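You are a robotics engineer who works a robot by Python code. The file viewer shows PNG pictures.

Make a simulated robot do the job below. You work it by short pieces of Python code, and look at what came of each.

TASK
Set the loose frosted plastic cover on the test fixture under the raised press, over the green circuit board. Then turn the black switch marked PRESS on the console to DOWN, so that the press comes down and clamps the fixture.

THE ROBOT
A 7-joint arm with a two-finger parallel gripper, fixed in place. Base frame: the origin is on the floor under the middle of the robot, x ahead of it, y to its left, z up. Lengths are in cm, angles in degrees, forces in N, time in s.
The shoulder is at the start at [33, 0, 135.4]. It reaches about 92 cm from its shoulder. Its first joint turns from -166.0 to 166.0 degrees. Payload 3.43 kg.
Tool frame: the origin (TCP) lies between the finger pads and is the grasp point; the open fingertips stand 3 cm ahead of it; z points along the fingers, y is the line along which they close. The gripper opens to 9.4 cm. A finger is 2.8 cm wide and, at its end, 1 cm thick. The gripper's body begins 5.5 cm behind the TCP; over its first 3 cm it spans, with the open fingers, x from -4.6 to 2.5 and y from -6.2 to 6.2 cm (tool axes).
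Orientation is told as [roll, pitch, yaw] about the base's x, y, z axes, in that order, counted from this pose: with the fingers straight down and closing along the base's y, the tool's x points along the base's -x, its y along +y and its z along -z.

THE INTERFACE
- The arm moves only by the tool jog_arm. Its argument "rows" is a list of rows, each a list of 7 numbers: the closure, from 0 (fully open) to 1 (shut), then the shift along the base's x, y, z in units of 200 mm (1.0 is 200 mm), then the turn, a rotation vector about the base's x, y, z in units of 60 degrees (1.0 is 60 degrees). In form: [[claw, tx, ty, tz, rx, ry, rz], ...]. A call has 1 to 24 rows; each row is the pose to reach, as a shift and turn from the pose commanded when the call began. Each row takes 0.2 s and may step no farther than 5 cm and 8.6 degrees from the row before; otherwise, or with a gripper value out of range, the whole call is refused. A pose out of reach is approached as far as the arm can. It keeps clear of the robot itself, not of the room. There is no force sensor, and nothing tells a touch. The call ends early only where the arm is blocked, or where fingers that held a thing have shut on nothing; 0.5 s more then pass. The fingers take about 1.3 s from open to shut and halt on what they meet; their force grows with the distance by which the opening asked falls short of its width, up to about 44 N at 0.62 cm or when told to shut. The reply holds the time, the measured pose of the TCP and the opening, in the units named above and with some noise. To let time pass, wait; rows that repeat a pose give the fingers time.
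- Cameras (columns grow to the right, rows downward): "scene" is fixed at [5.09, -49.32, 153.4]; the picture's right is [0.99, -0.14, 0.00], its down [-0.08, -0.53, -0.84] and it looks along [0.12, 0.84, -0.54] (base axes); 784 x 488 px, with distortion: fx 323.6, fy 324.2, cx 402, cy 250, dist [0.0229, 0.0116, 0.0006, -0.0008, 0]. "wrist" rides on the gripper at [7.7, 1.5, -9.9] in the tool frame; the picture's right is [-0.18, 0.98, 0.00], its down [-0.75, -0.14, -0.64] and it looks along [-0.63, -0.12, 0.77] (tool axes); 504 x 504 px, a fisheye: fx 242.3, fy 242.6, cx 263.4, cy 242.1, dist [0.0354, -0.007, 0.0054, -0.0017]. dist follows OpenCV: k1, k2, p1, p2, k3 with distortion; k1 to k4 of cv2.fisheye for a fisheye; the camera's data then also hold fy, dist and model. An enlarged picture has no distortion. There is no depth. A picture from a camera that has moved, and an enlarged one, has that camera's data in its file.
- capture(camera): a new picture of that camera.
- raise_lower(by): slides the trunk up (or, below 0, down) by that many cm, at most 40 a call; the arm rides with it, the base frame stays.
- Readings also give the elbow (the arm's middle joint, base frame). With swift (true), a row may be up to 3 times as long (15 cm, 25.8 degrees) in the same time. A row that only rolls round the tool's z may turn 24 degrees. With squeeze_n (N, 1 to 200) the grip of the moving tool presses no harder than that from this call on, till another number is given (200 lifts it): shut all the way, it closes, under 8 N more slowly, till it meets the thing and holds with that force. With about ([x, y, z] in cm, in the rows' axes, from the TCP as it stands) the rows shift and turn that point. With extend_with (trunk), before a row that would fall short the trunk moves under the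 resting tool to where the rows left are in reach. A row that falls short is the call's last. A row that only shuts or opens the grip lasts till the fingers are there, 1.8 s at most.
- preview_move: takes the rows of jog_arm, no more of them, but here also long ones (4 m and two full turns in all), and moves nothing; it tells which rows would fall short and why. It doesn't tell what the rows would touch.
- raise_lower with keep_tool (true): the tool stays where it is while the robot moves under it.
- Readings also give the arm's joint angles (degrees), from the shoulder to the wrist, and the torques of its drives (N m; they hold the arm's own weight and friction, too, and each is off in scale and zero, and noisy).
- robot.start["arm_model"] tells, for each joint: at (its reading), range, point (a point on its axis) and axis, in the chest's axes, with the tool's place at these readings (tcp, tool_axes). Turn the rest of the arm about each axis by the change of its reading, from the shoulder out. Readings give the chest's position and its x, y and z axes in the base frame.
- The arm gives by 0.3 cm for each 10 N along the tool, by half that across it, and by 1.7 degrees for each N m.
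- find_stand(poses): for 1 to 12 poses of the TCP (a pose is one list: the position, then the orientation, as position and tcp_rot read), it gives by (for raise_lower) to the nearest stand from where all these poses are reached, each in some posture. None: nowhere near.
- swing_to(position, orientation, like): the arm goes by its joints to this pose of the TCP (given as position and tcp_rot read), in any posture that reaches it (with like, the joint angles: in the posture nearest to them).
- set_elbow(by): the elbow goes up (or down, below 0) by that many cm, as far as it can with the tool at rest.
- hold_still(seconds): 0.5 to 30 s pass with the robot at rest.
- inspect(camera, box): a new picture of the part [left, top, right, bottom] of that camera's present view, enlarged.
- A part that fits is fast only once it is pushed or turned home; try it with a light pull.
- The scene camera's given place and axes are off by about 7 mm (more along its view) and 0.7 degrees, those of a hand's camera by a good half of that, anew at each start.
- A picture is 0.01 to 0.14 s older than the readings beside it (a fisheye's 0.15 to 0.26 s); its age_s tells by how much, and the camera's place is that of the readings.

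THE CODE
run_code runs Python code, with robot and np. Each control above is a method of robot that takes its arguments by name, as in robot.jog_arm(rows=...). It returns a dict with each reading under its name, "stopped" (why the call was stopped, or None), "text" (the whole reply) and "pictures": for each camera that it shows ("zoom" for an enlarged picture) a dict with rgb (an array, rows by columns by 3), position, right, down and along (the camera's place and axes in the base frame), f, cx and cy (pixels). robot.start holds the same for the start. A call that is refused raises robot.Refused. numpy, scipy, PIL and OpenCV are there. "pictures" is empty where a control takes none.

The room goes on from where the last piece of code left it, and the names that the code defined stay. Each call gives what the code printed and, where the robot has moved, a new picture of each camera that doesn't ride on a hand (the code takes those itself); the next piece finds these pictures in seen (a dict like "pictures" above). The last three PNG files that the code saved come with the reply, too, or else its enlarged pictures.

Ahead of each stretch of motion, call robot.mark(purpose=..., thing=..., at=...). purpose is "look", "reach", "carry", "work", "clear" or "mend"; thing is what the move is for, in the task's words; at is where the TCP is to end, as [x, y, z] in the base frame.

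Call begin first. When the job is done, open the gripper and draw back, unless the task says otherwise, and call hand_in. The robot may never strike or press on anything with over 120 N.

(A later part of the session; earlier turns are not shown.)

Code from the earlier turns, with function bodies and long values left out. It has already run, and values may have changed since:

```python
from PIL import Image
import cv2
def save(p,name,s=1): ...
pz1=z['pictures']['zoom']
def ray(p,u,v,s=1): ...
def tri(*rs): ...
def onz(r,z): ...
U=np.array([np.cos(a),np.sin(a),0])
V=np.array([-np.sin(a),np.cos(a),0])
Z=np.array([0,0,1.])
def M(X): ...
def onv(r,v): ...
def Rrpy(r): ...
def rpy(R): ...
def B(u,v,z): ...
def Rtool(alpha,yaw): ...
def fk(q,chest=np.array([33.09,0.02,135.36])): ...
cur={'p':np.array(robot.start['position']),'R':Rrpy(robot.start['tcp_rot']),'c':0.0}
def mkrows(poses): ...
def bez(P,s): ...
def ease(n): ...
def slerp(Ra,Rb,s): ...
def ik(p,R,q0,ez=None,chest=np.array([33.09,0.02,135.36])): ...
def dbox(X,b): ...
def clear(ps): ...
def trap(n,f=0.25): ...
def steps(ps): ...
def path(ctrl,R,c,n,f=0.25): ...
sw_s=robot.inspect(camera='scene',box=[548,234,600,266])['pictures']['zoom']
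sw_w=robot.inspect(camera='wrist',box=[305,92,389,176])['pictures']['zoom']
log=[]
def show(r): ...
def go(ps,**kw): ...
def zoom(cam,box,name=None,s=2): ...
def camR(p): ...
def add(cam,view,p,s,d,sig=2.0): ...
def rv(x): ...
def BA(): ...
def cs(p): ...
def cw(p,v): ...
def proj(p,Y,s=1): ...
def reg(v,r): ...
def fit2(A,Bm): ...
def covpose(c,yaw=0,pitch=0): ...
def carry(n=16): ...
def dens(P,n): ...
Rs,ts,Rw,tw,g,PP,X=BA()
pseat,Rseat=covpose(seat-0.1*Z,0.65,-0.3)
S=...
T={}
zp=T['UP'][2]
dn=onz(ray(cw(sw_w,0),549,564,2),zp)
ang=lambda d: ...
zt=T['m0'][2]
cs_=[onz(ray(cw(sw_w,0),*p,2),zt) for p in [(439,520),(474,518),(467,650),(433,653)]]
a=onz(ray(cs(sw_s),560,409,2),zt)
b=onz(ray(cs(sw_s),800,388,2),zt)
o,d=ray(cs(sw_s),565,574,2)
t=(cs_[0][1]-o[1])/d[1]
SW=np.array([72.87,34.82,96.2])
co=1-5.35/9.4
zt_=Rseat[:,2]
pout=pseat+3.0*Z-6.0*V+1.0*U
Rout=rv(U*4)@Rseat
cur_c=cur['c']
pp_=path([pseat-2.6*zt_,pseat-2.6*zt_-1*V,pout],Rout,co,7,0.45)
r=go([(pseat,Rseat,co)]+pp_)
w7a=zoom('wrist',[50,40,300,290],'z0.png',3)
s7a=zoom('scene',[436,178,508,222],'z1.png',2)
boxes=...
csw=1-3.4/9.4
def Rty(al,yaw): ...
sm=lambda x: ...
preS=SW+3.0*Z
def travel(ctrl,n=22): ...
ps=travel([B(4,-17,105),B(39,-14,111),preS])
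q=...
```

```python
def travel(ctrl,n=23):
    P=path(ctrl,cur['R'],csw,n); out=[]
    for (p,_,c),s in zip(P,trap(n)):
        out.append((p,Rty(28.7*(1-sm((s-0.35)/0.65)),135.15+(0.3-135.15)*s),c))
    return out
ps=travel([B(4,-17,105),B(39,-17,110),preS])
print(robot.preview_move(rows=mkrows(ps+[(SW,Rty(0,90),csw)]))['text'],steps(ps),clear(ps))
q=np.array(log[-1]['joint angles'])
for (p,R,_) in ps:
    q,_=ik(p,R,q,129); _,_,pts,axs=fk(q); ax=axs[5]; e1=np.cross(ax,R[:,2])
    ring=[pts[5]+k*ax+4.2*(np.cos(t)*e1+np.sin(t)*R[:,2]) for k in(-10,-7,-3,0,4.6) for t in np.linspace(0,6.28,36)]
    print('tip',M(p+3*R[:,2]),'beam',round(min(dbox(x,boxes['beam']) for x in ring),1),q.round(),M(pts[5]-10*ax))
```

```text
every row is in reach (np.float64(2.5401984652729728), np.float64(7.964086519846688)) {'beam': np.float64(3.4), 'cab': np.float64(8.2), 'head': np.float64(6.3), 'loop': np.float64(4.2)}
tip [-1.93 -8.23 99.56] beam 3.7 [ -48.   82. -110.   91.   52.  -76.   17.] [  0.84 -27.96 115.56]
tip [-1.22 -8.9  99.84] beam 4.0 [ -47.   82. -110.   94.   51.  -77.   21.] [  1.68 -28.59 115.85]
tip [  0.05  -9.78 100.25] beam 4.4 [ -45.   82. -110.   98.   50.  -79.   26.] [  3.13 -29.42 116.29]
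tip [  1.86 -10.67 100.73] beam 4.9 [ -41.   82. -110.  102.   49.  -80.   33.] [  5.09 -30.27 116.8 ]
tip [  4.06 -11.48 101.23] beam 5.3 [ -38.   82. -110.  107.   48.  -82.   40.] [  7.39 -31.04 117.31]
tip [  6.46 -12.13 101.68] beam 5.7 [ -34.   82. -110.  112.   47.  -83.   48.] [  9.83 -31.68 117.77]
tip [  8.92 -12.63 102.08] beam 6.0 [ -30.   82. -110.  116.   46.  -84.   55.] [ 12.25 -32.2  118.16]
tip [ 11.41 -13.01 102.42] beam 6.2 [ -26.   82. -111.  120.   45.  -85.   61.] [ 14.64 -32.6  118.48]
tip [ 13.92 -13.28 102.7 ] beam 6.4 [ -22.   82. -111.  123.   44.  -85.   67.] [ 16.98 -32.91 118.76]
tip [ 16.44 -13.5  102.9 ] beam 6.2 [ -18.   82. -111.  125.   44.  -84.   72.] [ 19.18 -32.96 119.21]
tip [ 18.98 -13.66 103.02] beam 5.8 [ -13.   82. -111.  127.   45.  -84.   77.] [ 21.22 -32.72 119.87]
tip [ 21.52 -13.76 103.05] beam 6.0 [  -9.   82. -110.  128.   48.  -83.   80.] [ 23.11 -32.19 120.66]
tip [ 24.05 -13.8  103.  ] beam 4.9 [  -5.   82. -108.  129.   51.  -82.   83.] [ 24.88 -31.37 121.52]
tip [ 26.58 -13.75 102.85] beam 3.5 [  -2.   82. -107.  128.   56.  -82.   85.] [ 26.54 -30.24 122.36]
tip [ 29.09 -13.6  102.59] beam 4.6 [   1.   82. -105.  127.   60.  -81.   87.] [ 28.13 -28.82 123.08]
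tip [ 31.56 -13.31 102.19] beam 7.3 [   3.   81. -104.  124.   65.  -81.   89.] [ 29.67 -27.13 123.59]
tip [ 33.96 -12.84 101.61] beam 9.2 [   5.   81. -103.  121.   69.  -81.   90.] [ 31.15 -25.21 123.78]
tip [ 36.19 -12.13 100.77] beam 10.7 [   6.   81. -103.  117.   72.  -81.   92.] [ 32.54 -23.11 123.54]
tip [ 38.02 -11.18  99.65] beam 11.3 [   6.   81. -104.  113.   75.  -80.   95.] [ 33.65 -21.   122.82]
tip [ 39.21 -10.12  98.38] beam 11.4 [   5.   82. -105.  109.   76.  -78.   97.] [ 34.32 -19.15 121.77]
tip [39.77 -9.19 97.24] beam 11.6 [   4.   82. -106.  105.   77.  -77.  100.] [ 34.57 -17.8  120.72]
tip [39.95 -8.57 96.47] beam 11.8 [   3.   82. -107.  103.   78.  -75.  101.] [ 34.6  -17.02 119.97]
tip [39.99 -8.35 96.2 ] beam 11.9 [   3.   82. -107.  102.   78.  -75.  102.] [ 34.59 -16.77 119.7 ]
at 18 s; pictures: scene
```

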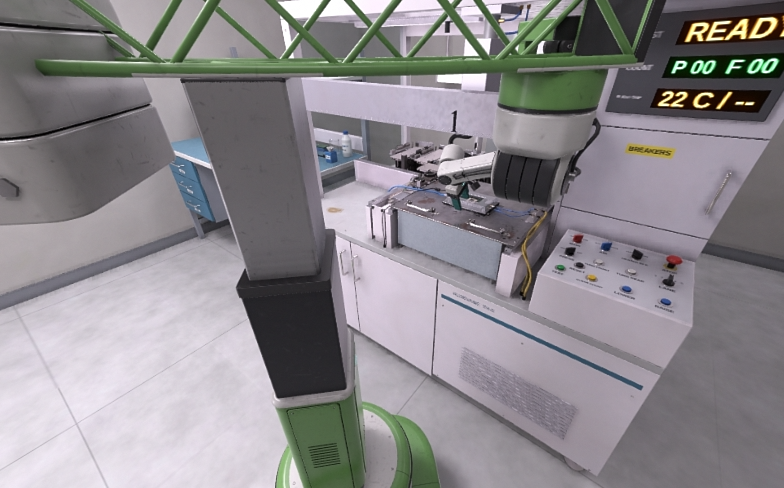

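```python
robot.mark(purpose='reach',thing='black switch marked PRESS',at=[float(x) for x in SW])
r=go(ps); reg(8,r)
w8a=zoom('wrist',[170,110,350,290],'z0.png',2)
s8a=zoom('scene',[530,205,630,275],'z1.png',2)
s8b=zoom('scene',[436,178,508,222],'z2.png',2)
for f,pp,s in [('z0.png',cw(w8a,8),2),('z1.png',cs(s8a),2)]:
    im=np.array(Image.open(f))
    for Y in cs_+[np.r_[SW[:2],94.5]]: cv2.circle(im,tuple(int(round(x)) for x in proj(pp,Y,s)),3,(255,255,0),-1)
    Image.fromarray(im).save(f)
```

```text
time_s: 23.3
position: [72.87, 34.65, 99.32]
tcp_rot: [0.0, 0.1, 0.1]
width: 3.35
joint angles: [4.5, 61.1, -88.3, 101.1, 61.9, -96.8, 94.4]
joint torques: [0.05, 19.41, 7.33, 4.69, -1.2, 0.17, -0.1]
elbow: [65.79, 1.09, 117.75]
joints allow a turn about the tool's z of: [90.0, -270.0]
trunk travel left (down, up): [-54.9, 6.1]
chest position: [32.97, 0.08, 135.37]
chest axes: [[1.0, 0.0, -0.0002], [0.0, 1.0, -0.0001], [0.0002, 0.0001, 1.0]]
M [40.11 -8.47 99.32]
err [ 0.   -0.17  0.12] [-0.   0.1 -0.2]
at 23 s; pictures: scene, z2.png, z0.png, z1.png
```

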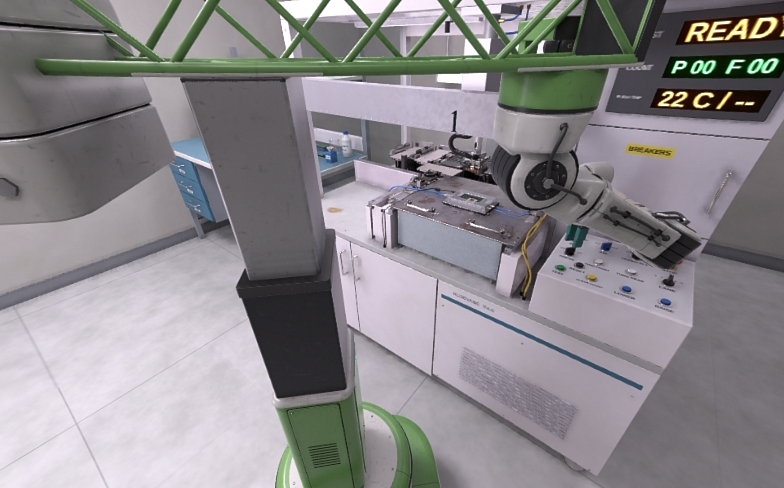

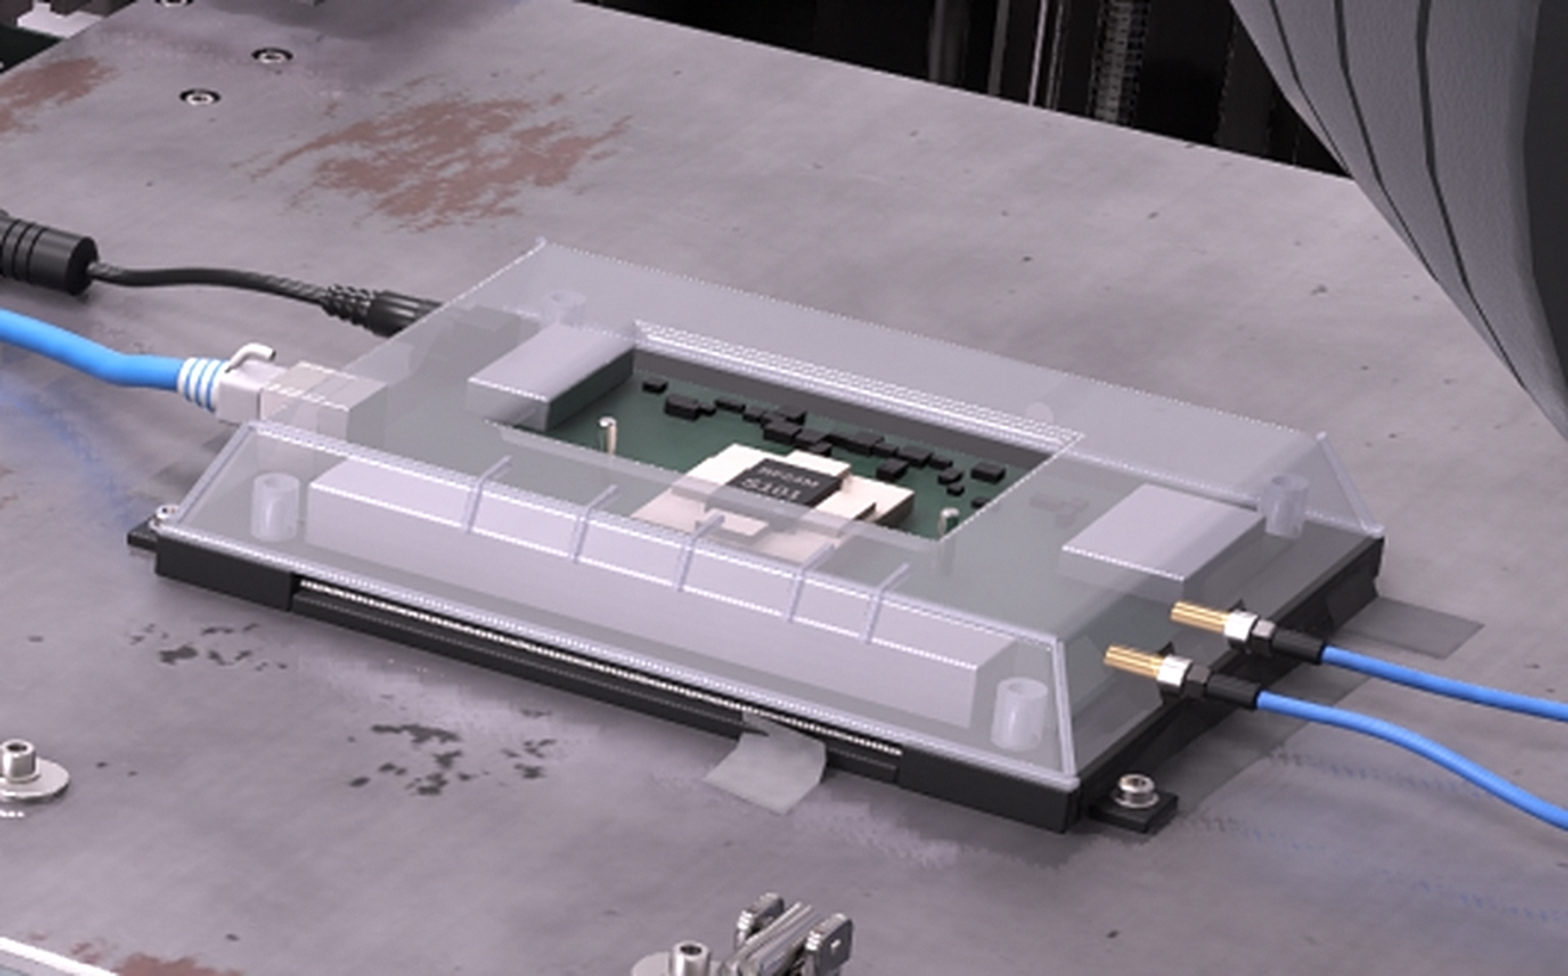

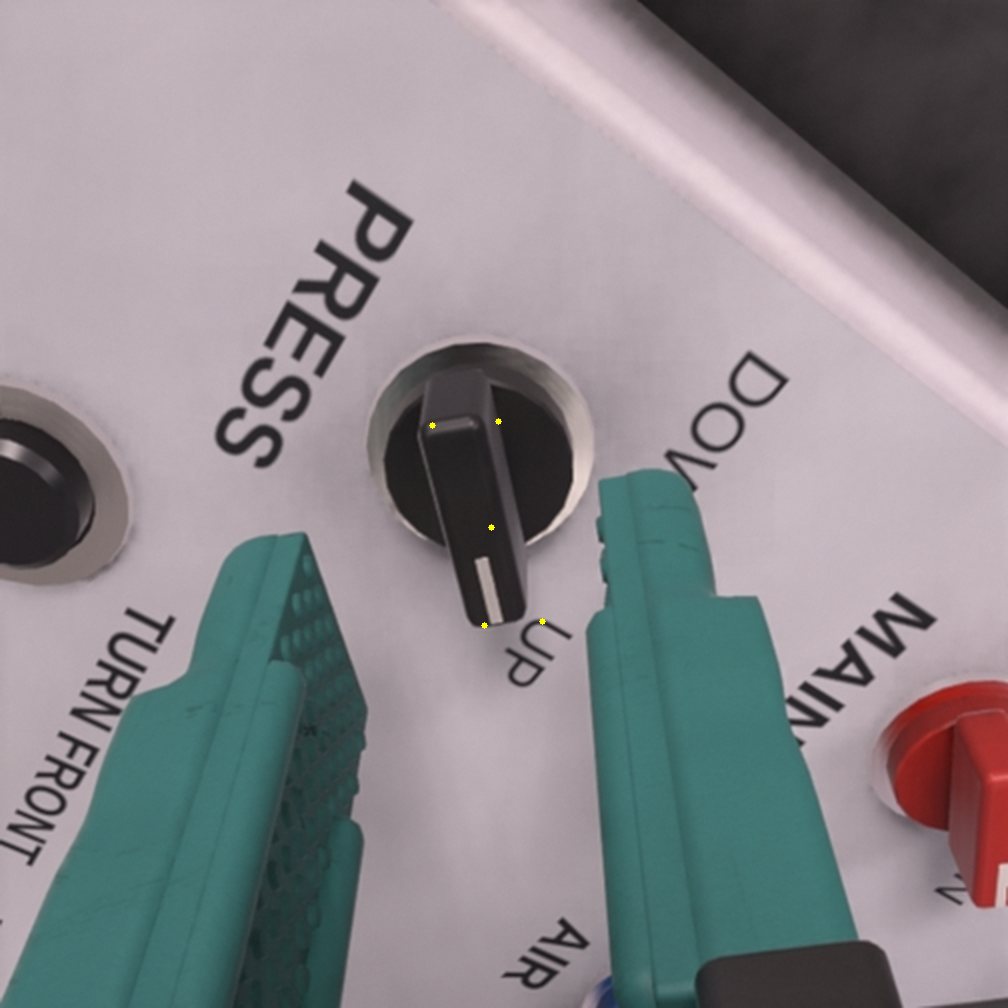

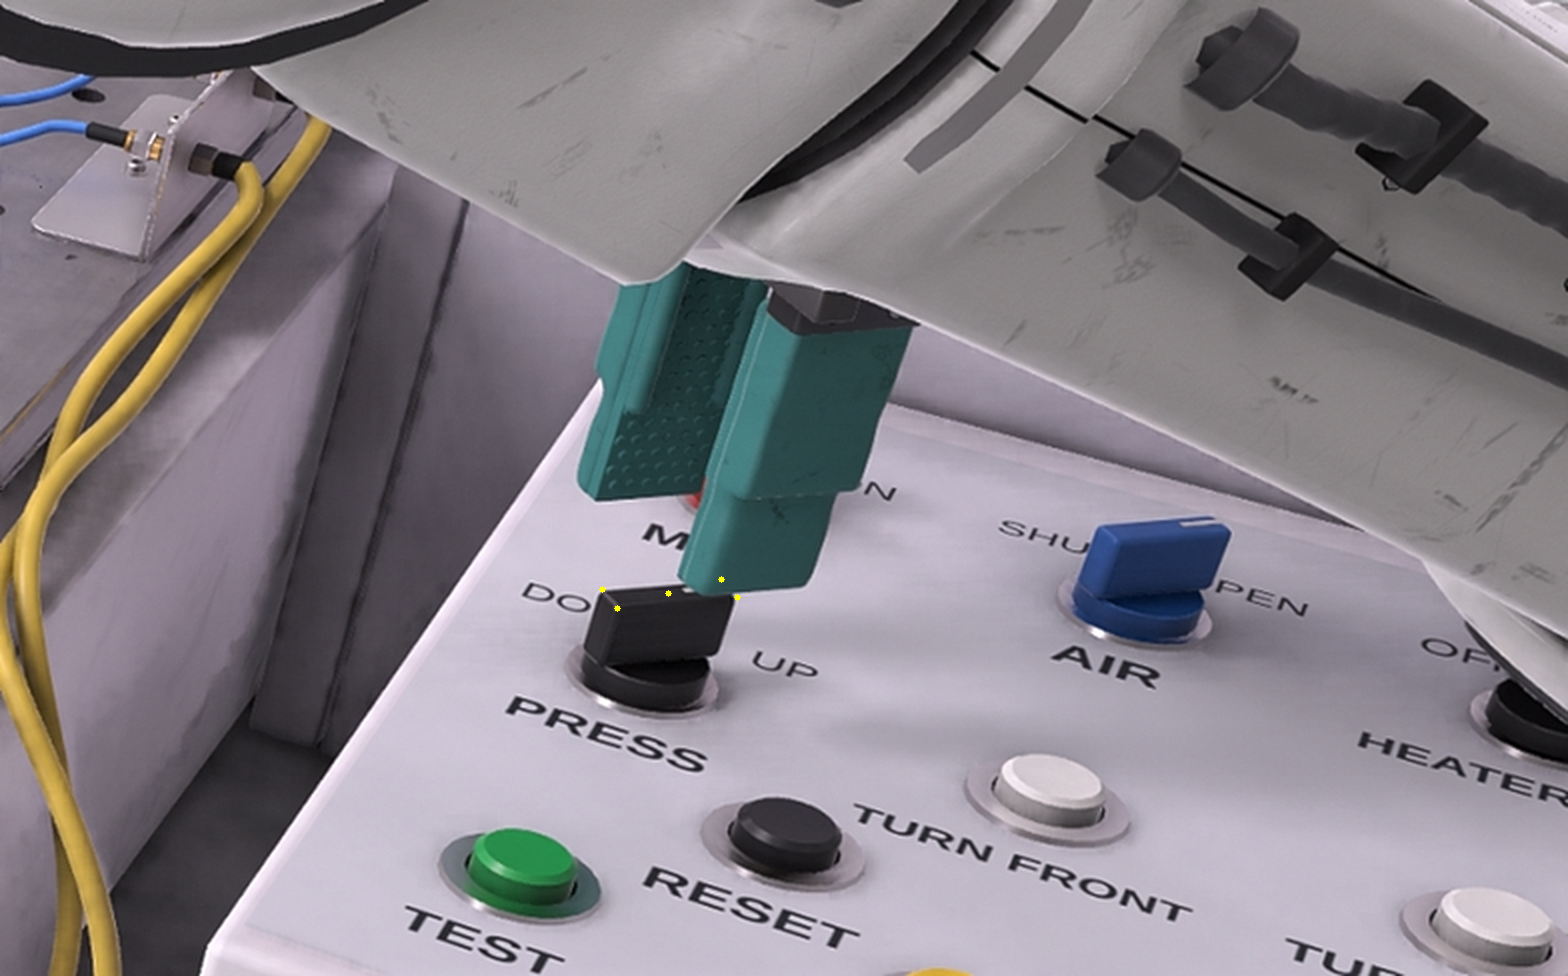

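```python
add('s',0,sw_s,2,{'S'+k:v[0] for k,v in S.items() if k!='Pr'},4); add('w',0,sw_w,2,{'S'+k:v[1] for k,v in S.items() if k!='Pr'},2)
add('w',8,w8a,2,{'Sm0':(482,558),'Sm1':(496,623),'SUP':(537,654),'SD':(760,377),'SO':(718,426),'Sring':(480,445)},2)
add('s',8,s8a,2,{'f++':(596,501)},3)
Rs,ts,Rw,tw,g,PP,X=BA()
for k in X:
    if k[0]=='S': print(k,X[k])
print(PP[8][0],cur['p'],fk(log[-1]['joint angles'],np.array(log[-1]['chest position']))[0])
a=onz(ray(cs(pz1),481,165),94.5);b=onz(ray(cs(pz1),451,147),94.5);print('heater',ang(b-a))
```

```text
cost 48.366743742204896 rms 0.6532019514578707 [('w', 8, 'Sring', np.float64(2.2))]
[-0.46 -0.97  0.28 -0.09  0.64  0.63 -0.    0.63  0.51 -0.32  0.11  0.27
  2.5  -6.51  3.91  2.14  1.35  0.11  2.98 -0.   -0.01  0.01 -0.03 -0.06
 -0.08  0.09 -0.05 -0.01 -0.12 -0.08 -0.19 -0.    0.06  0.04 -0.    0.01
  0.13 -0.05 -0.02 -0.02  0.02  0.02 -0.02  0.   -0.    0.   -0.    0.
 -0.    0.   -0.    0.    0.   -0.    0.    0.    0.04 -0.02  0.01 -0.
  0.01]
SD [72.47 38.91 92.11]
SO [73.07 38.25 92.13]
SR0 [80.6  42.11 94.67]
SR1 [81.64 42.13 94.68]
SUP [76.66 34.84 92.12]
Sm0 [73.17 34.68 94.71]
Sm1 [74.22 34.66 94.75]
Sring [72.71 34.68 92.29]
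[72.87 34.69 99.3 ] [72.87 34.82 99.2 ] [72.83 34.8  99.21]
heater 98.62477811842929
at 23 s; pictures: none, as the robot has not moved
```

```python
SW=np.array([72.76,34.79,96.35])
robot.mark(purpose='reach',thing='black switch marked PRESS',at=[float(x) for x in SW])
r=go(path([SW],cur['R'],csw,4,0.5)+[(SW,cur['R'],1.0)],squeeze_n=20)
if 0.5<r['width']<1.4 and r['stopped'] is None:
    robot.mark(purpose='work',thing='black switch marked PRESS',at=[float(x) for x in SW])
    r=go([(SW,Rty(0,0.3+88.2*s),1.0) for s in trap(10,0.4)]); reg(9,r)
w9a=zoom('wrist',[170,110,350,290],'z0.png',2)
s9a=zoom('scene',[530,215,630,285],'z1.png',2)
s9b=zoom('scene',[410,130,540,225],'z2.png',2)
```

```text
time_s: 26.1
position: [72.75, 34.76, 96.36]
tcp_rot: [-0.3, 0.2, 0.1]
width: 0.92
joint angles: [4.4, 59.6, -90.7, 98.8, 60.0, -94.1, 93.5]
joint torques: [-1.64, 18.52, 7.59, 5.66, -1.05, 0.96, -0.05]
elbow: [65.13, 1.12, 116.39]
joints allow a turn about the tool's z of: [100.0, -270.0]
trunk travel left (down, up): [-54.9, 6.1]
chest position: [32.97, 0.05, 135.35]
chest axes: [[1.0, -0.0003, -0.0002], [0.0003, 1.0, 0.0001], [0.0002, -0.0001, 1.0]]
M [39.94 -8.48 96.36]
err [-0.01 -0.03  0.01] [-0.3  0.2 -0.2]
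time_s: 28.5
position: [72.77, 34.72, 96.36]
tcp_rot: [-0.2, 0.1, 88.8]
width: 0.92
joint angles: [4.3, 70.7, -101.4, 99.9, 68.7, -82.9, 10.2]
joint torques: [-1.33, 20.08, 8.08, 4.81, -0.63, 0.51, -0.07]
elbow: [67.88, 0.94, 122.37]
joints allow a turn about the tool's z of: [190.0, -180.0]
trunk travel left (down, up): [-54.9, 6.1]
chest position: [32.99, 0.08, 135.33]
chest axes: [[1.0, 0.0, -0.0004], [0.0, 1.0, -0.0001], [0.0004, 0.0001, 1.0]]
M [39.99 -8.49 96.36]
err [ 0.01 -0.07  0.01] [-0.1 -0.2  0.3]
at 29 s; pictures: scene, z0.png, z1.png, z2.png
```

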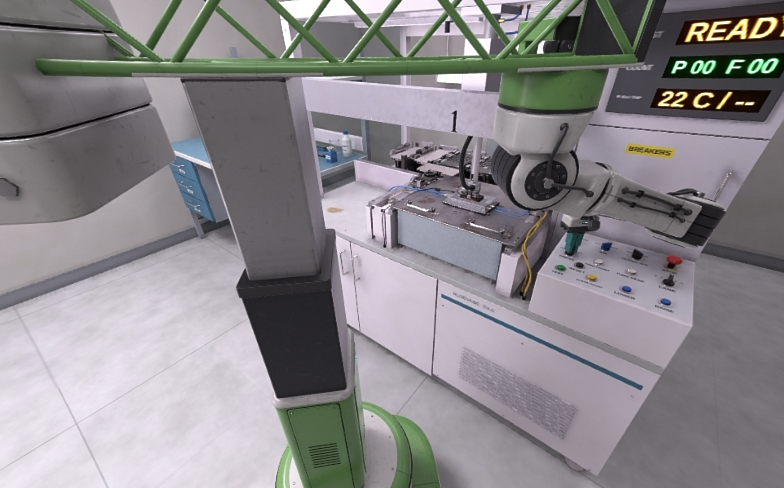

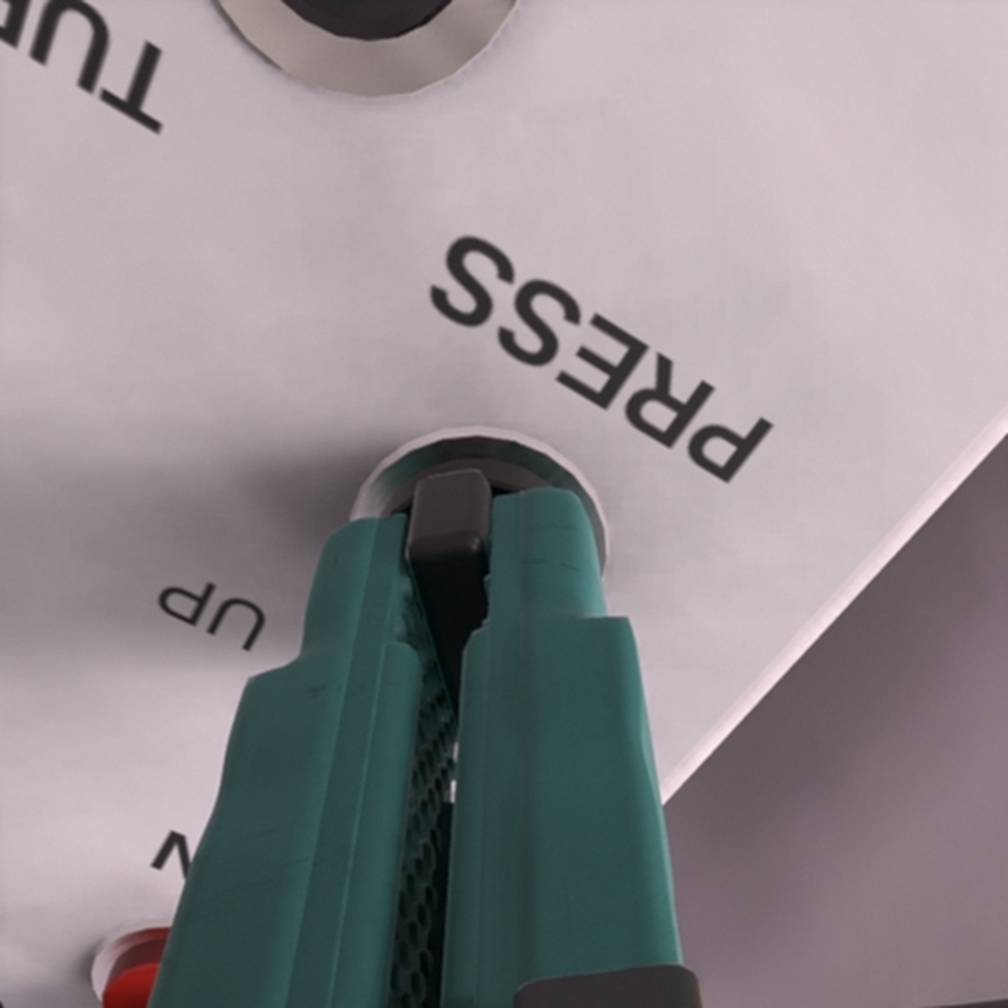

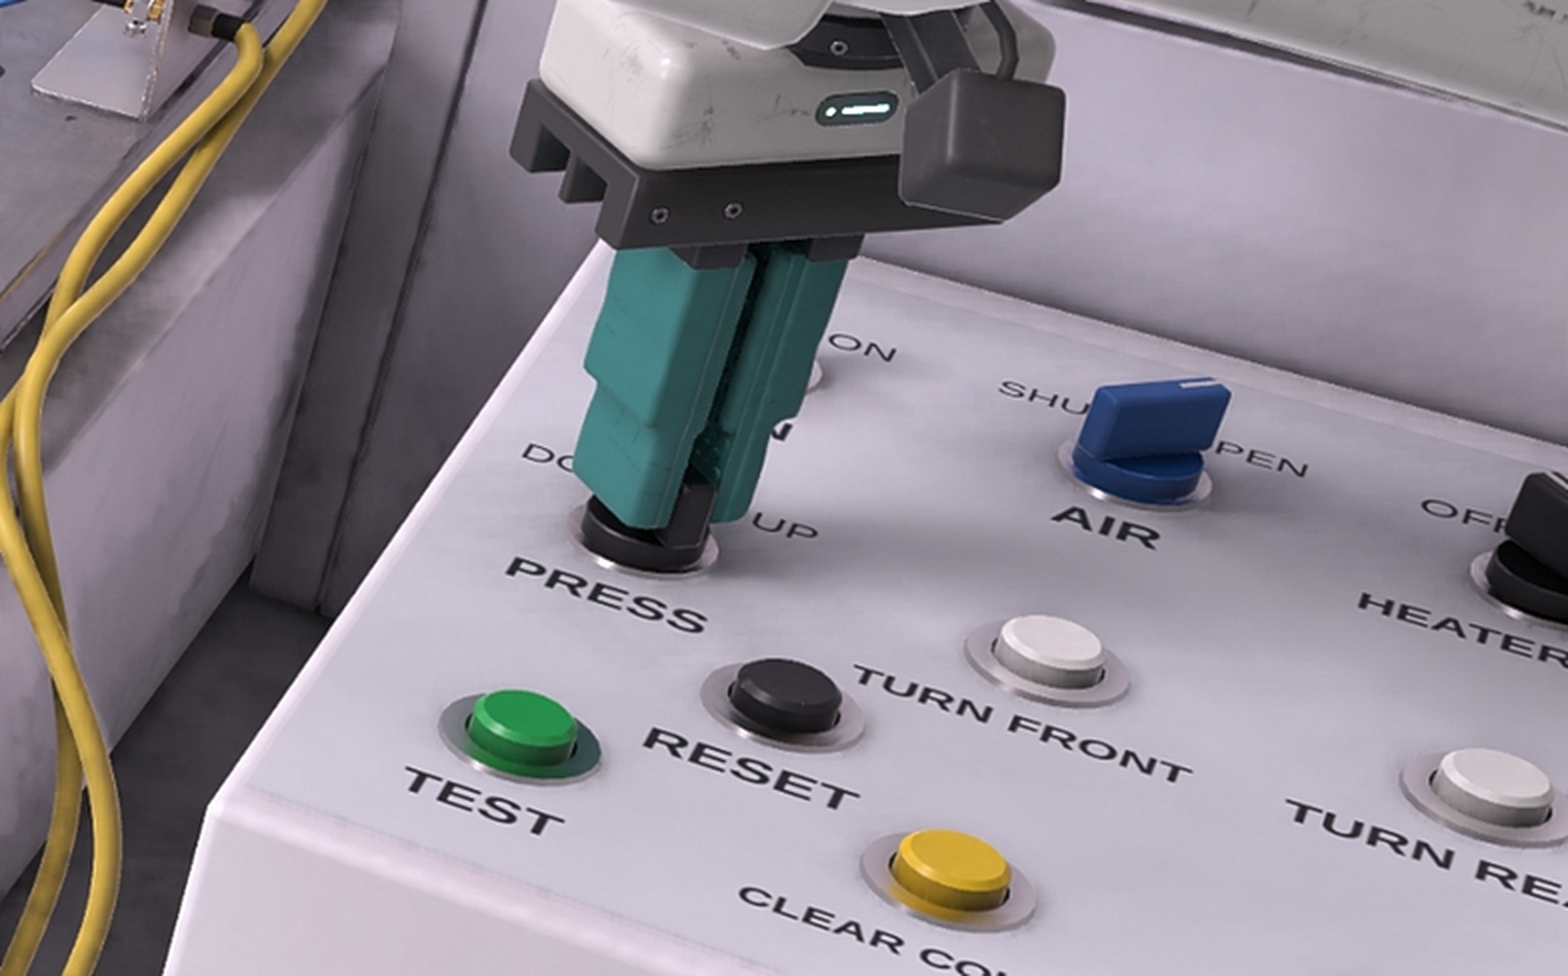

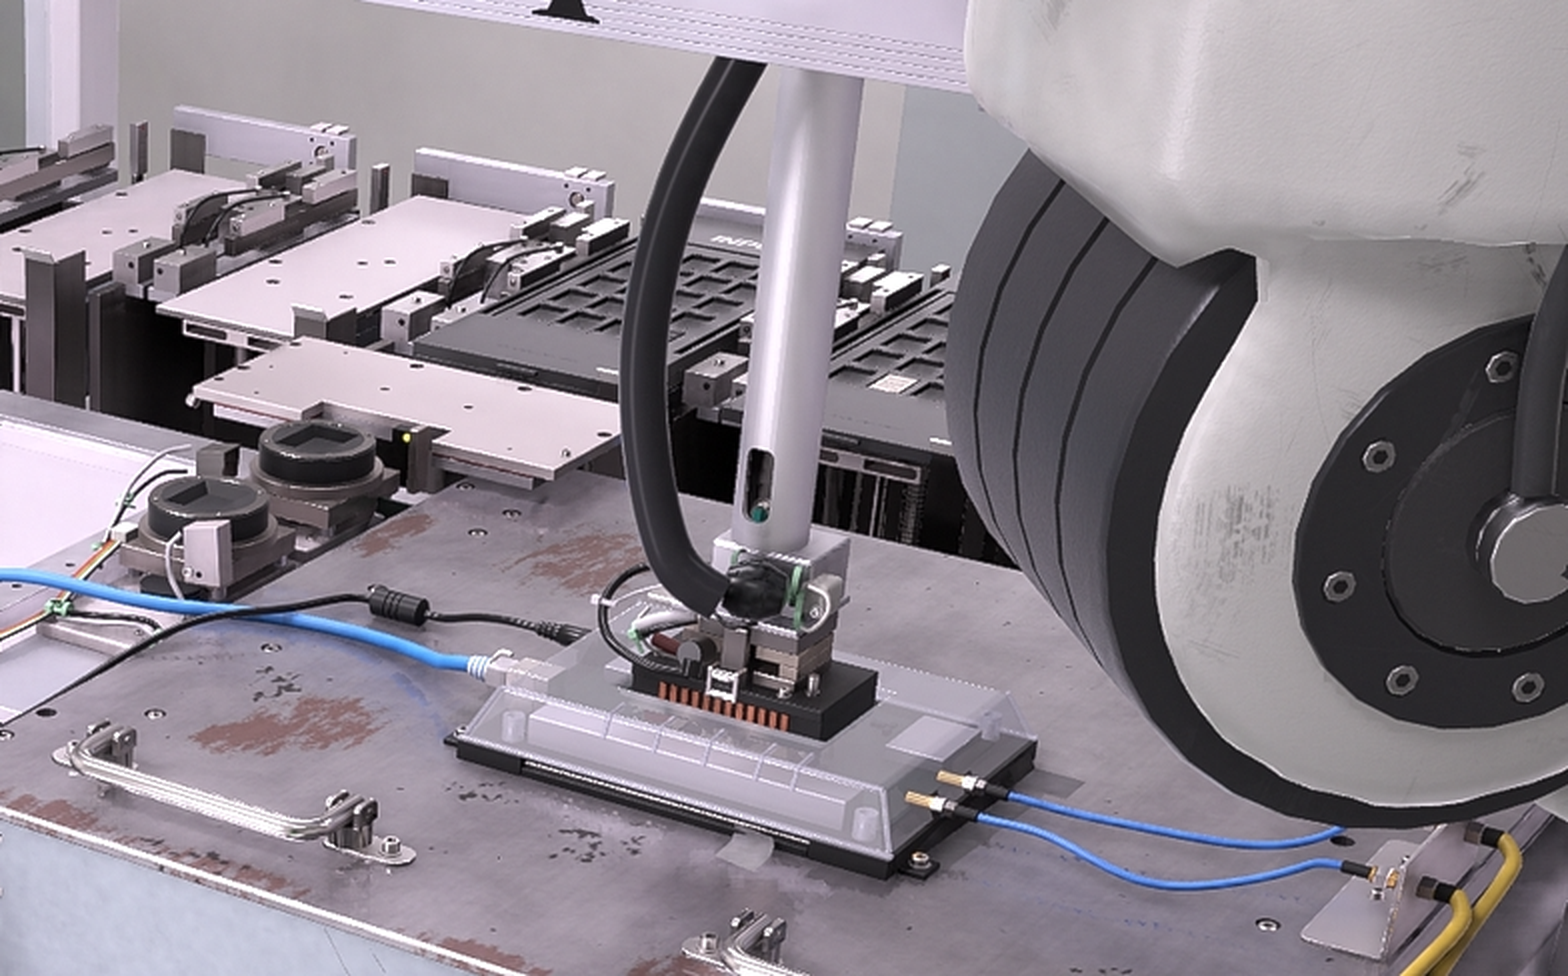

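```python
pend=SW+16*Z-6*V+3*U
robot.mark(purpose='clear',thing='black switch marked PRESS',at=[float(x) for x in pend])
c1_=1-2.8/9.4
cur['c']=c1_; pp_=path([SW+8*Z,pend],cur['R'],0.0,8,0.45); cur['c']=1.0
ps=[(SW,cur['R'],c1_)]+pp_
t=robot.preview_move(rows=mkrows(ps))['text']; print(t,clear(ps))
if t.startswith('every'):
    r=go(ps); reg(10,r)
    wa=zoom('wrist',[190,120,370,300],'z0.png',2)
    sa=zoom('scene',[530,210,710,340],'z1.png',2)
    sb=zoom('scene',[436,178,508,222],'z2.png',2)
```

```text
every row is in reach {'beam': np.float64(13.8), 'cab': np.float64(8.4), 'head': np.float64(32.7), 'loop': np.float64(34.1)}
time_s: 32.0
position: [70.73, 28.28, 112.45]
tcp_rot: [-0.2, 0.0, 88.5]
width: 9.19
joint angles: [15.3, 82.7, -88.9, 121.1, 84.0, -94.7, 17.1]
joint torques: [-0.65, 18.24, 8.0, 1.31, -1.22, 0.24, -0.13]
elbow: [69.54, -6.22, 130.55]
joints allow a turn about the tool's z of: [160.0, -190.0]
trunk travel left (down, up): [-54.9, 6.1]
chest position: [32.99, 0.04, 135.28]
chest axes: [[1.0, 0.0, -0.0002], [0.0, 1.0, -0.0001], [0.0002, 0.0001, 1.0]]
M [ 43.1  -14.49 112.45]
err [ 0.09 -0.15  0.1 ] [-0.01 -0.2  -0.  ]
at 32 s; pictures: scene, z0.png, z1.png, z2.png
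```

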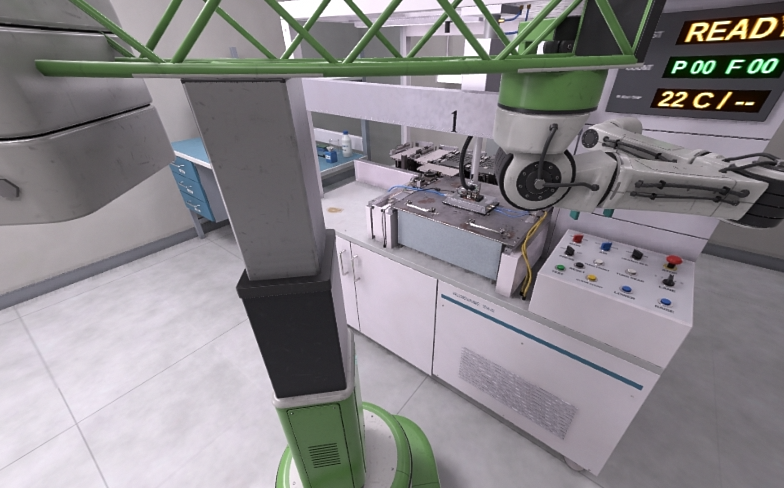

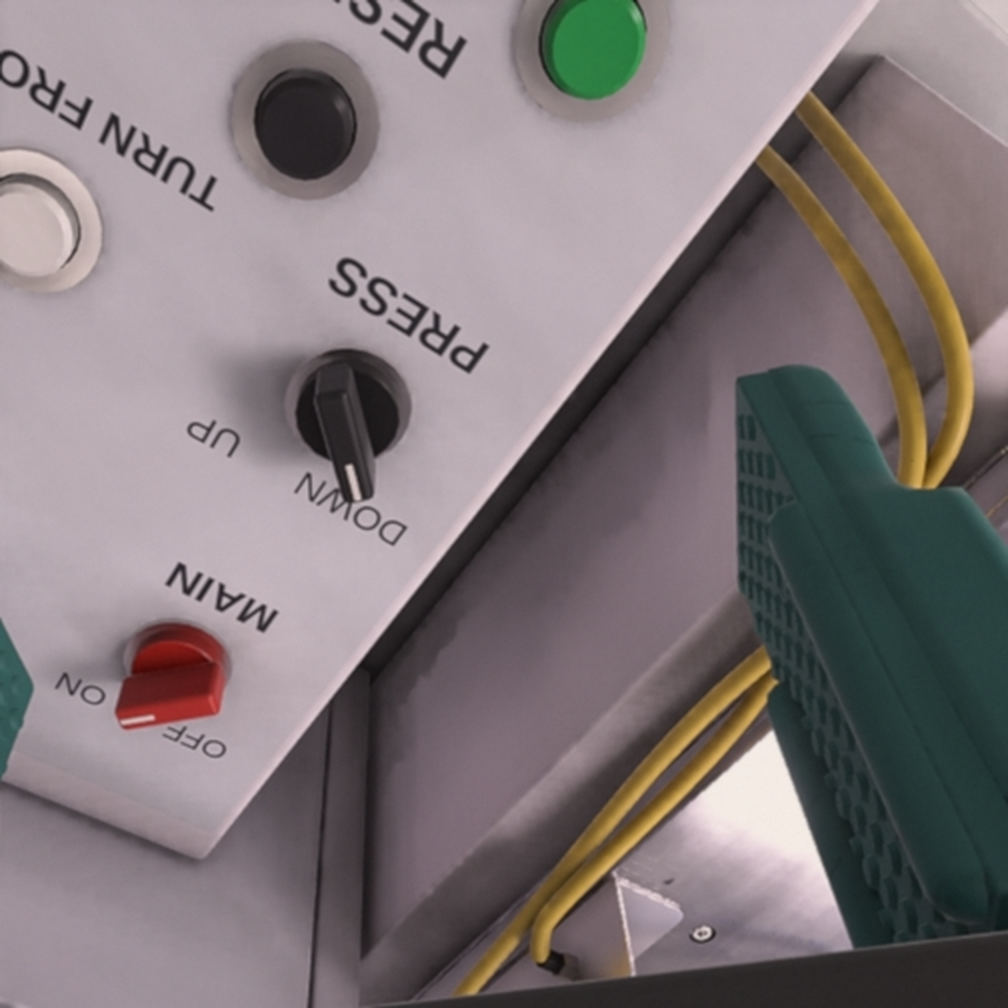

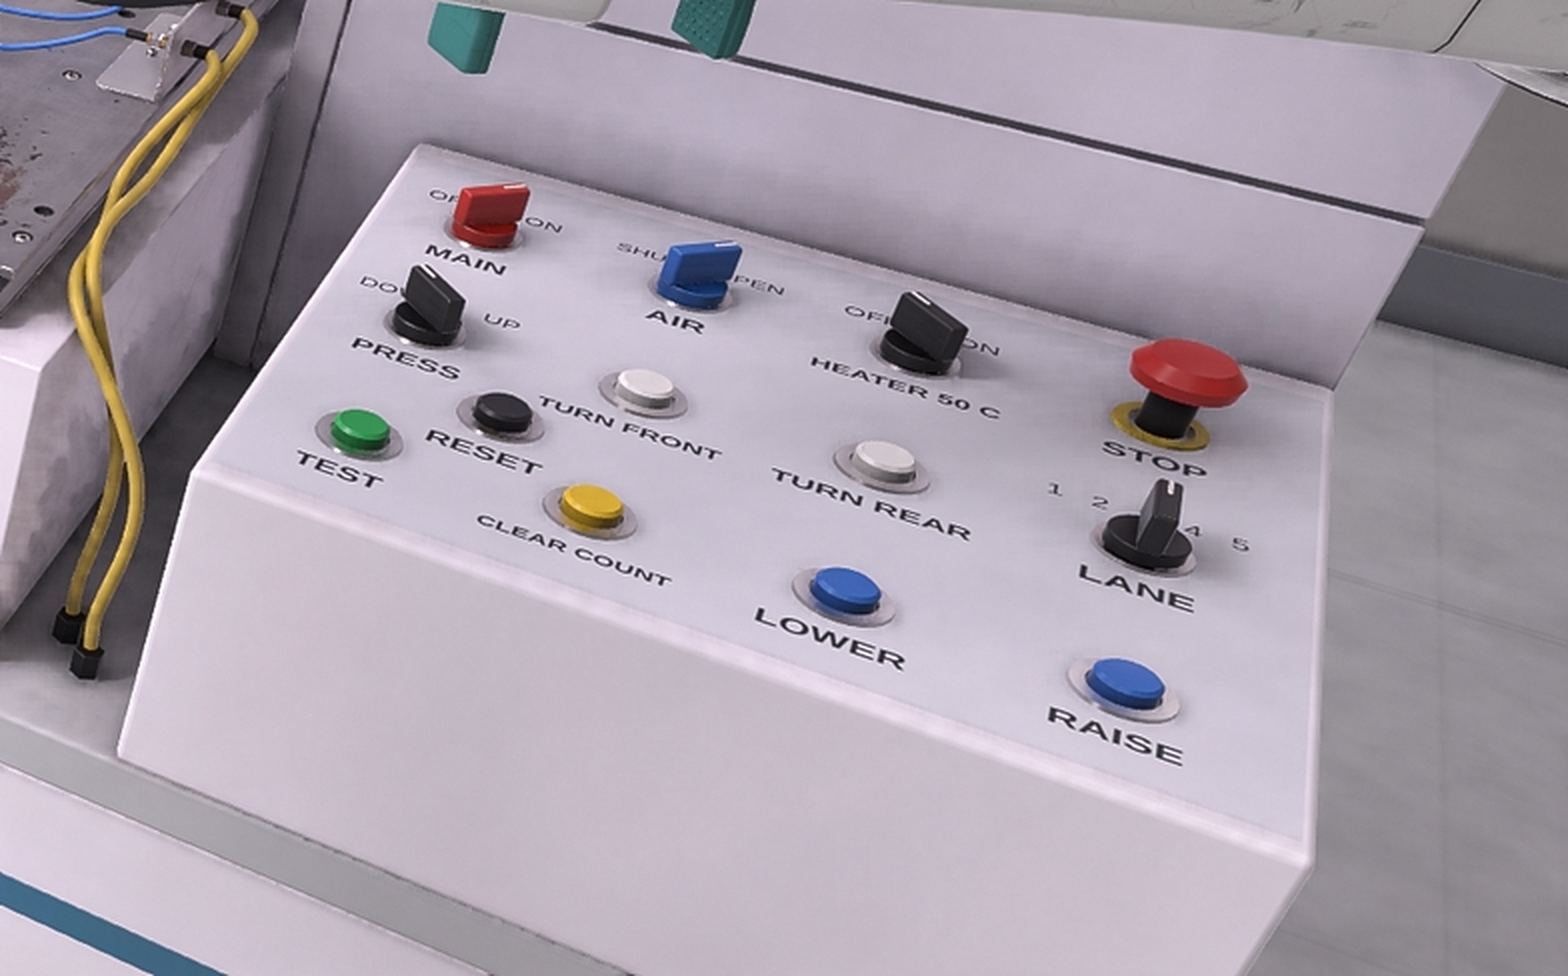

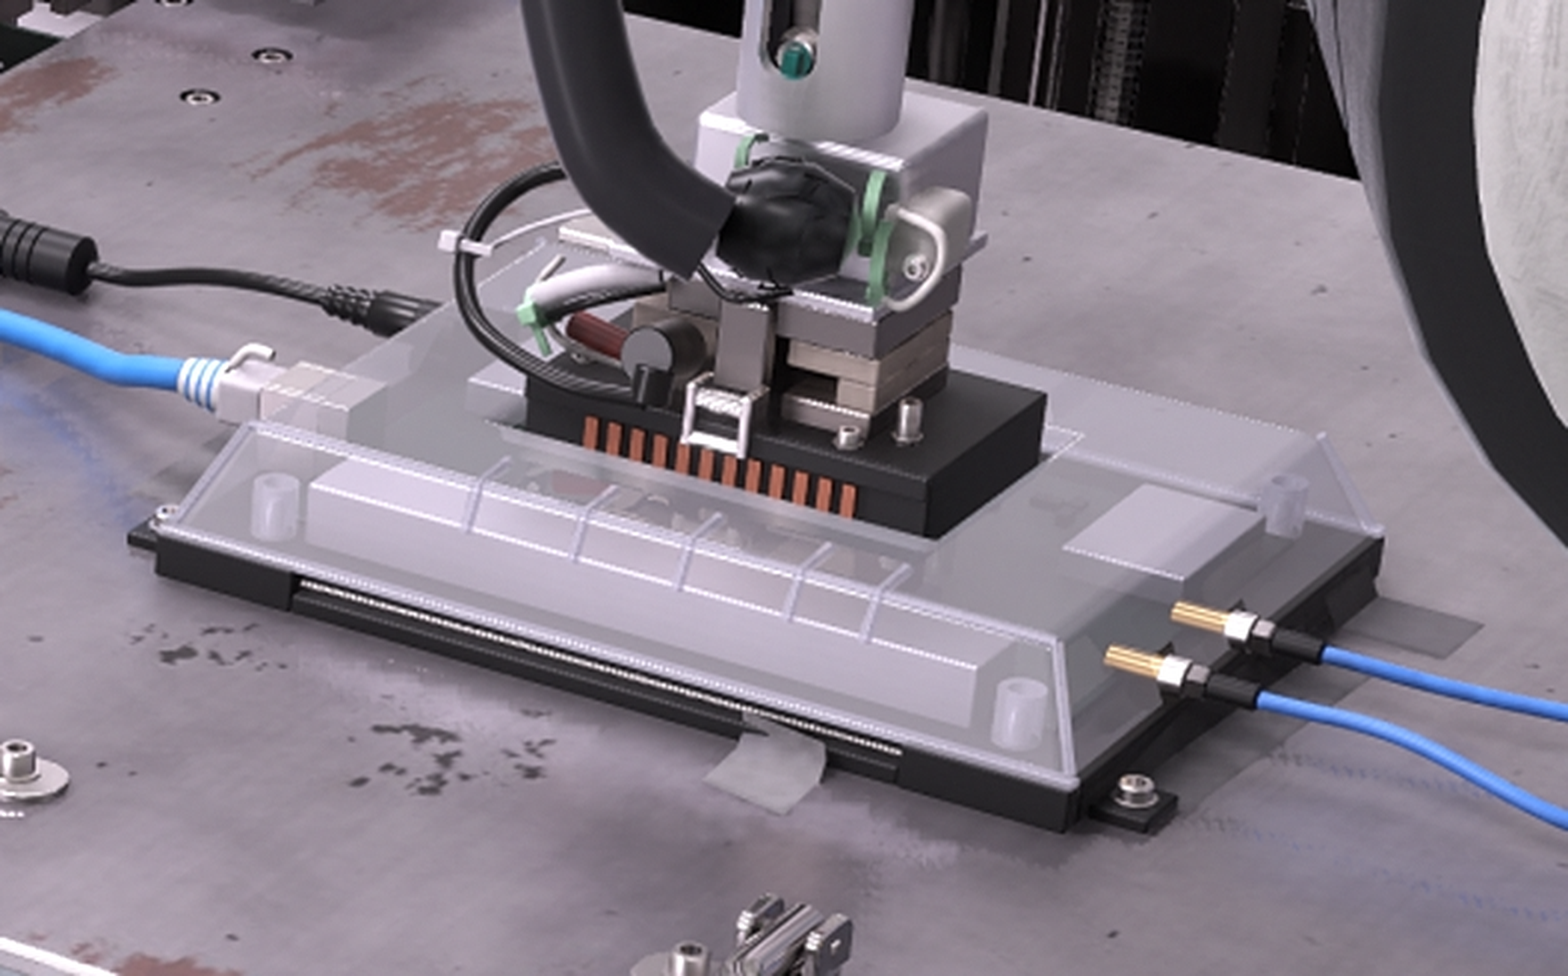

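Request:
hand_in()

```text
Handed in.
```

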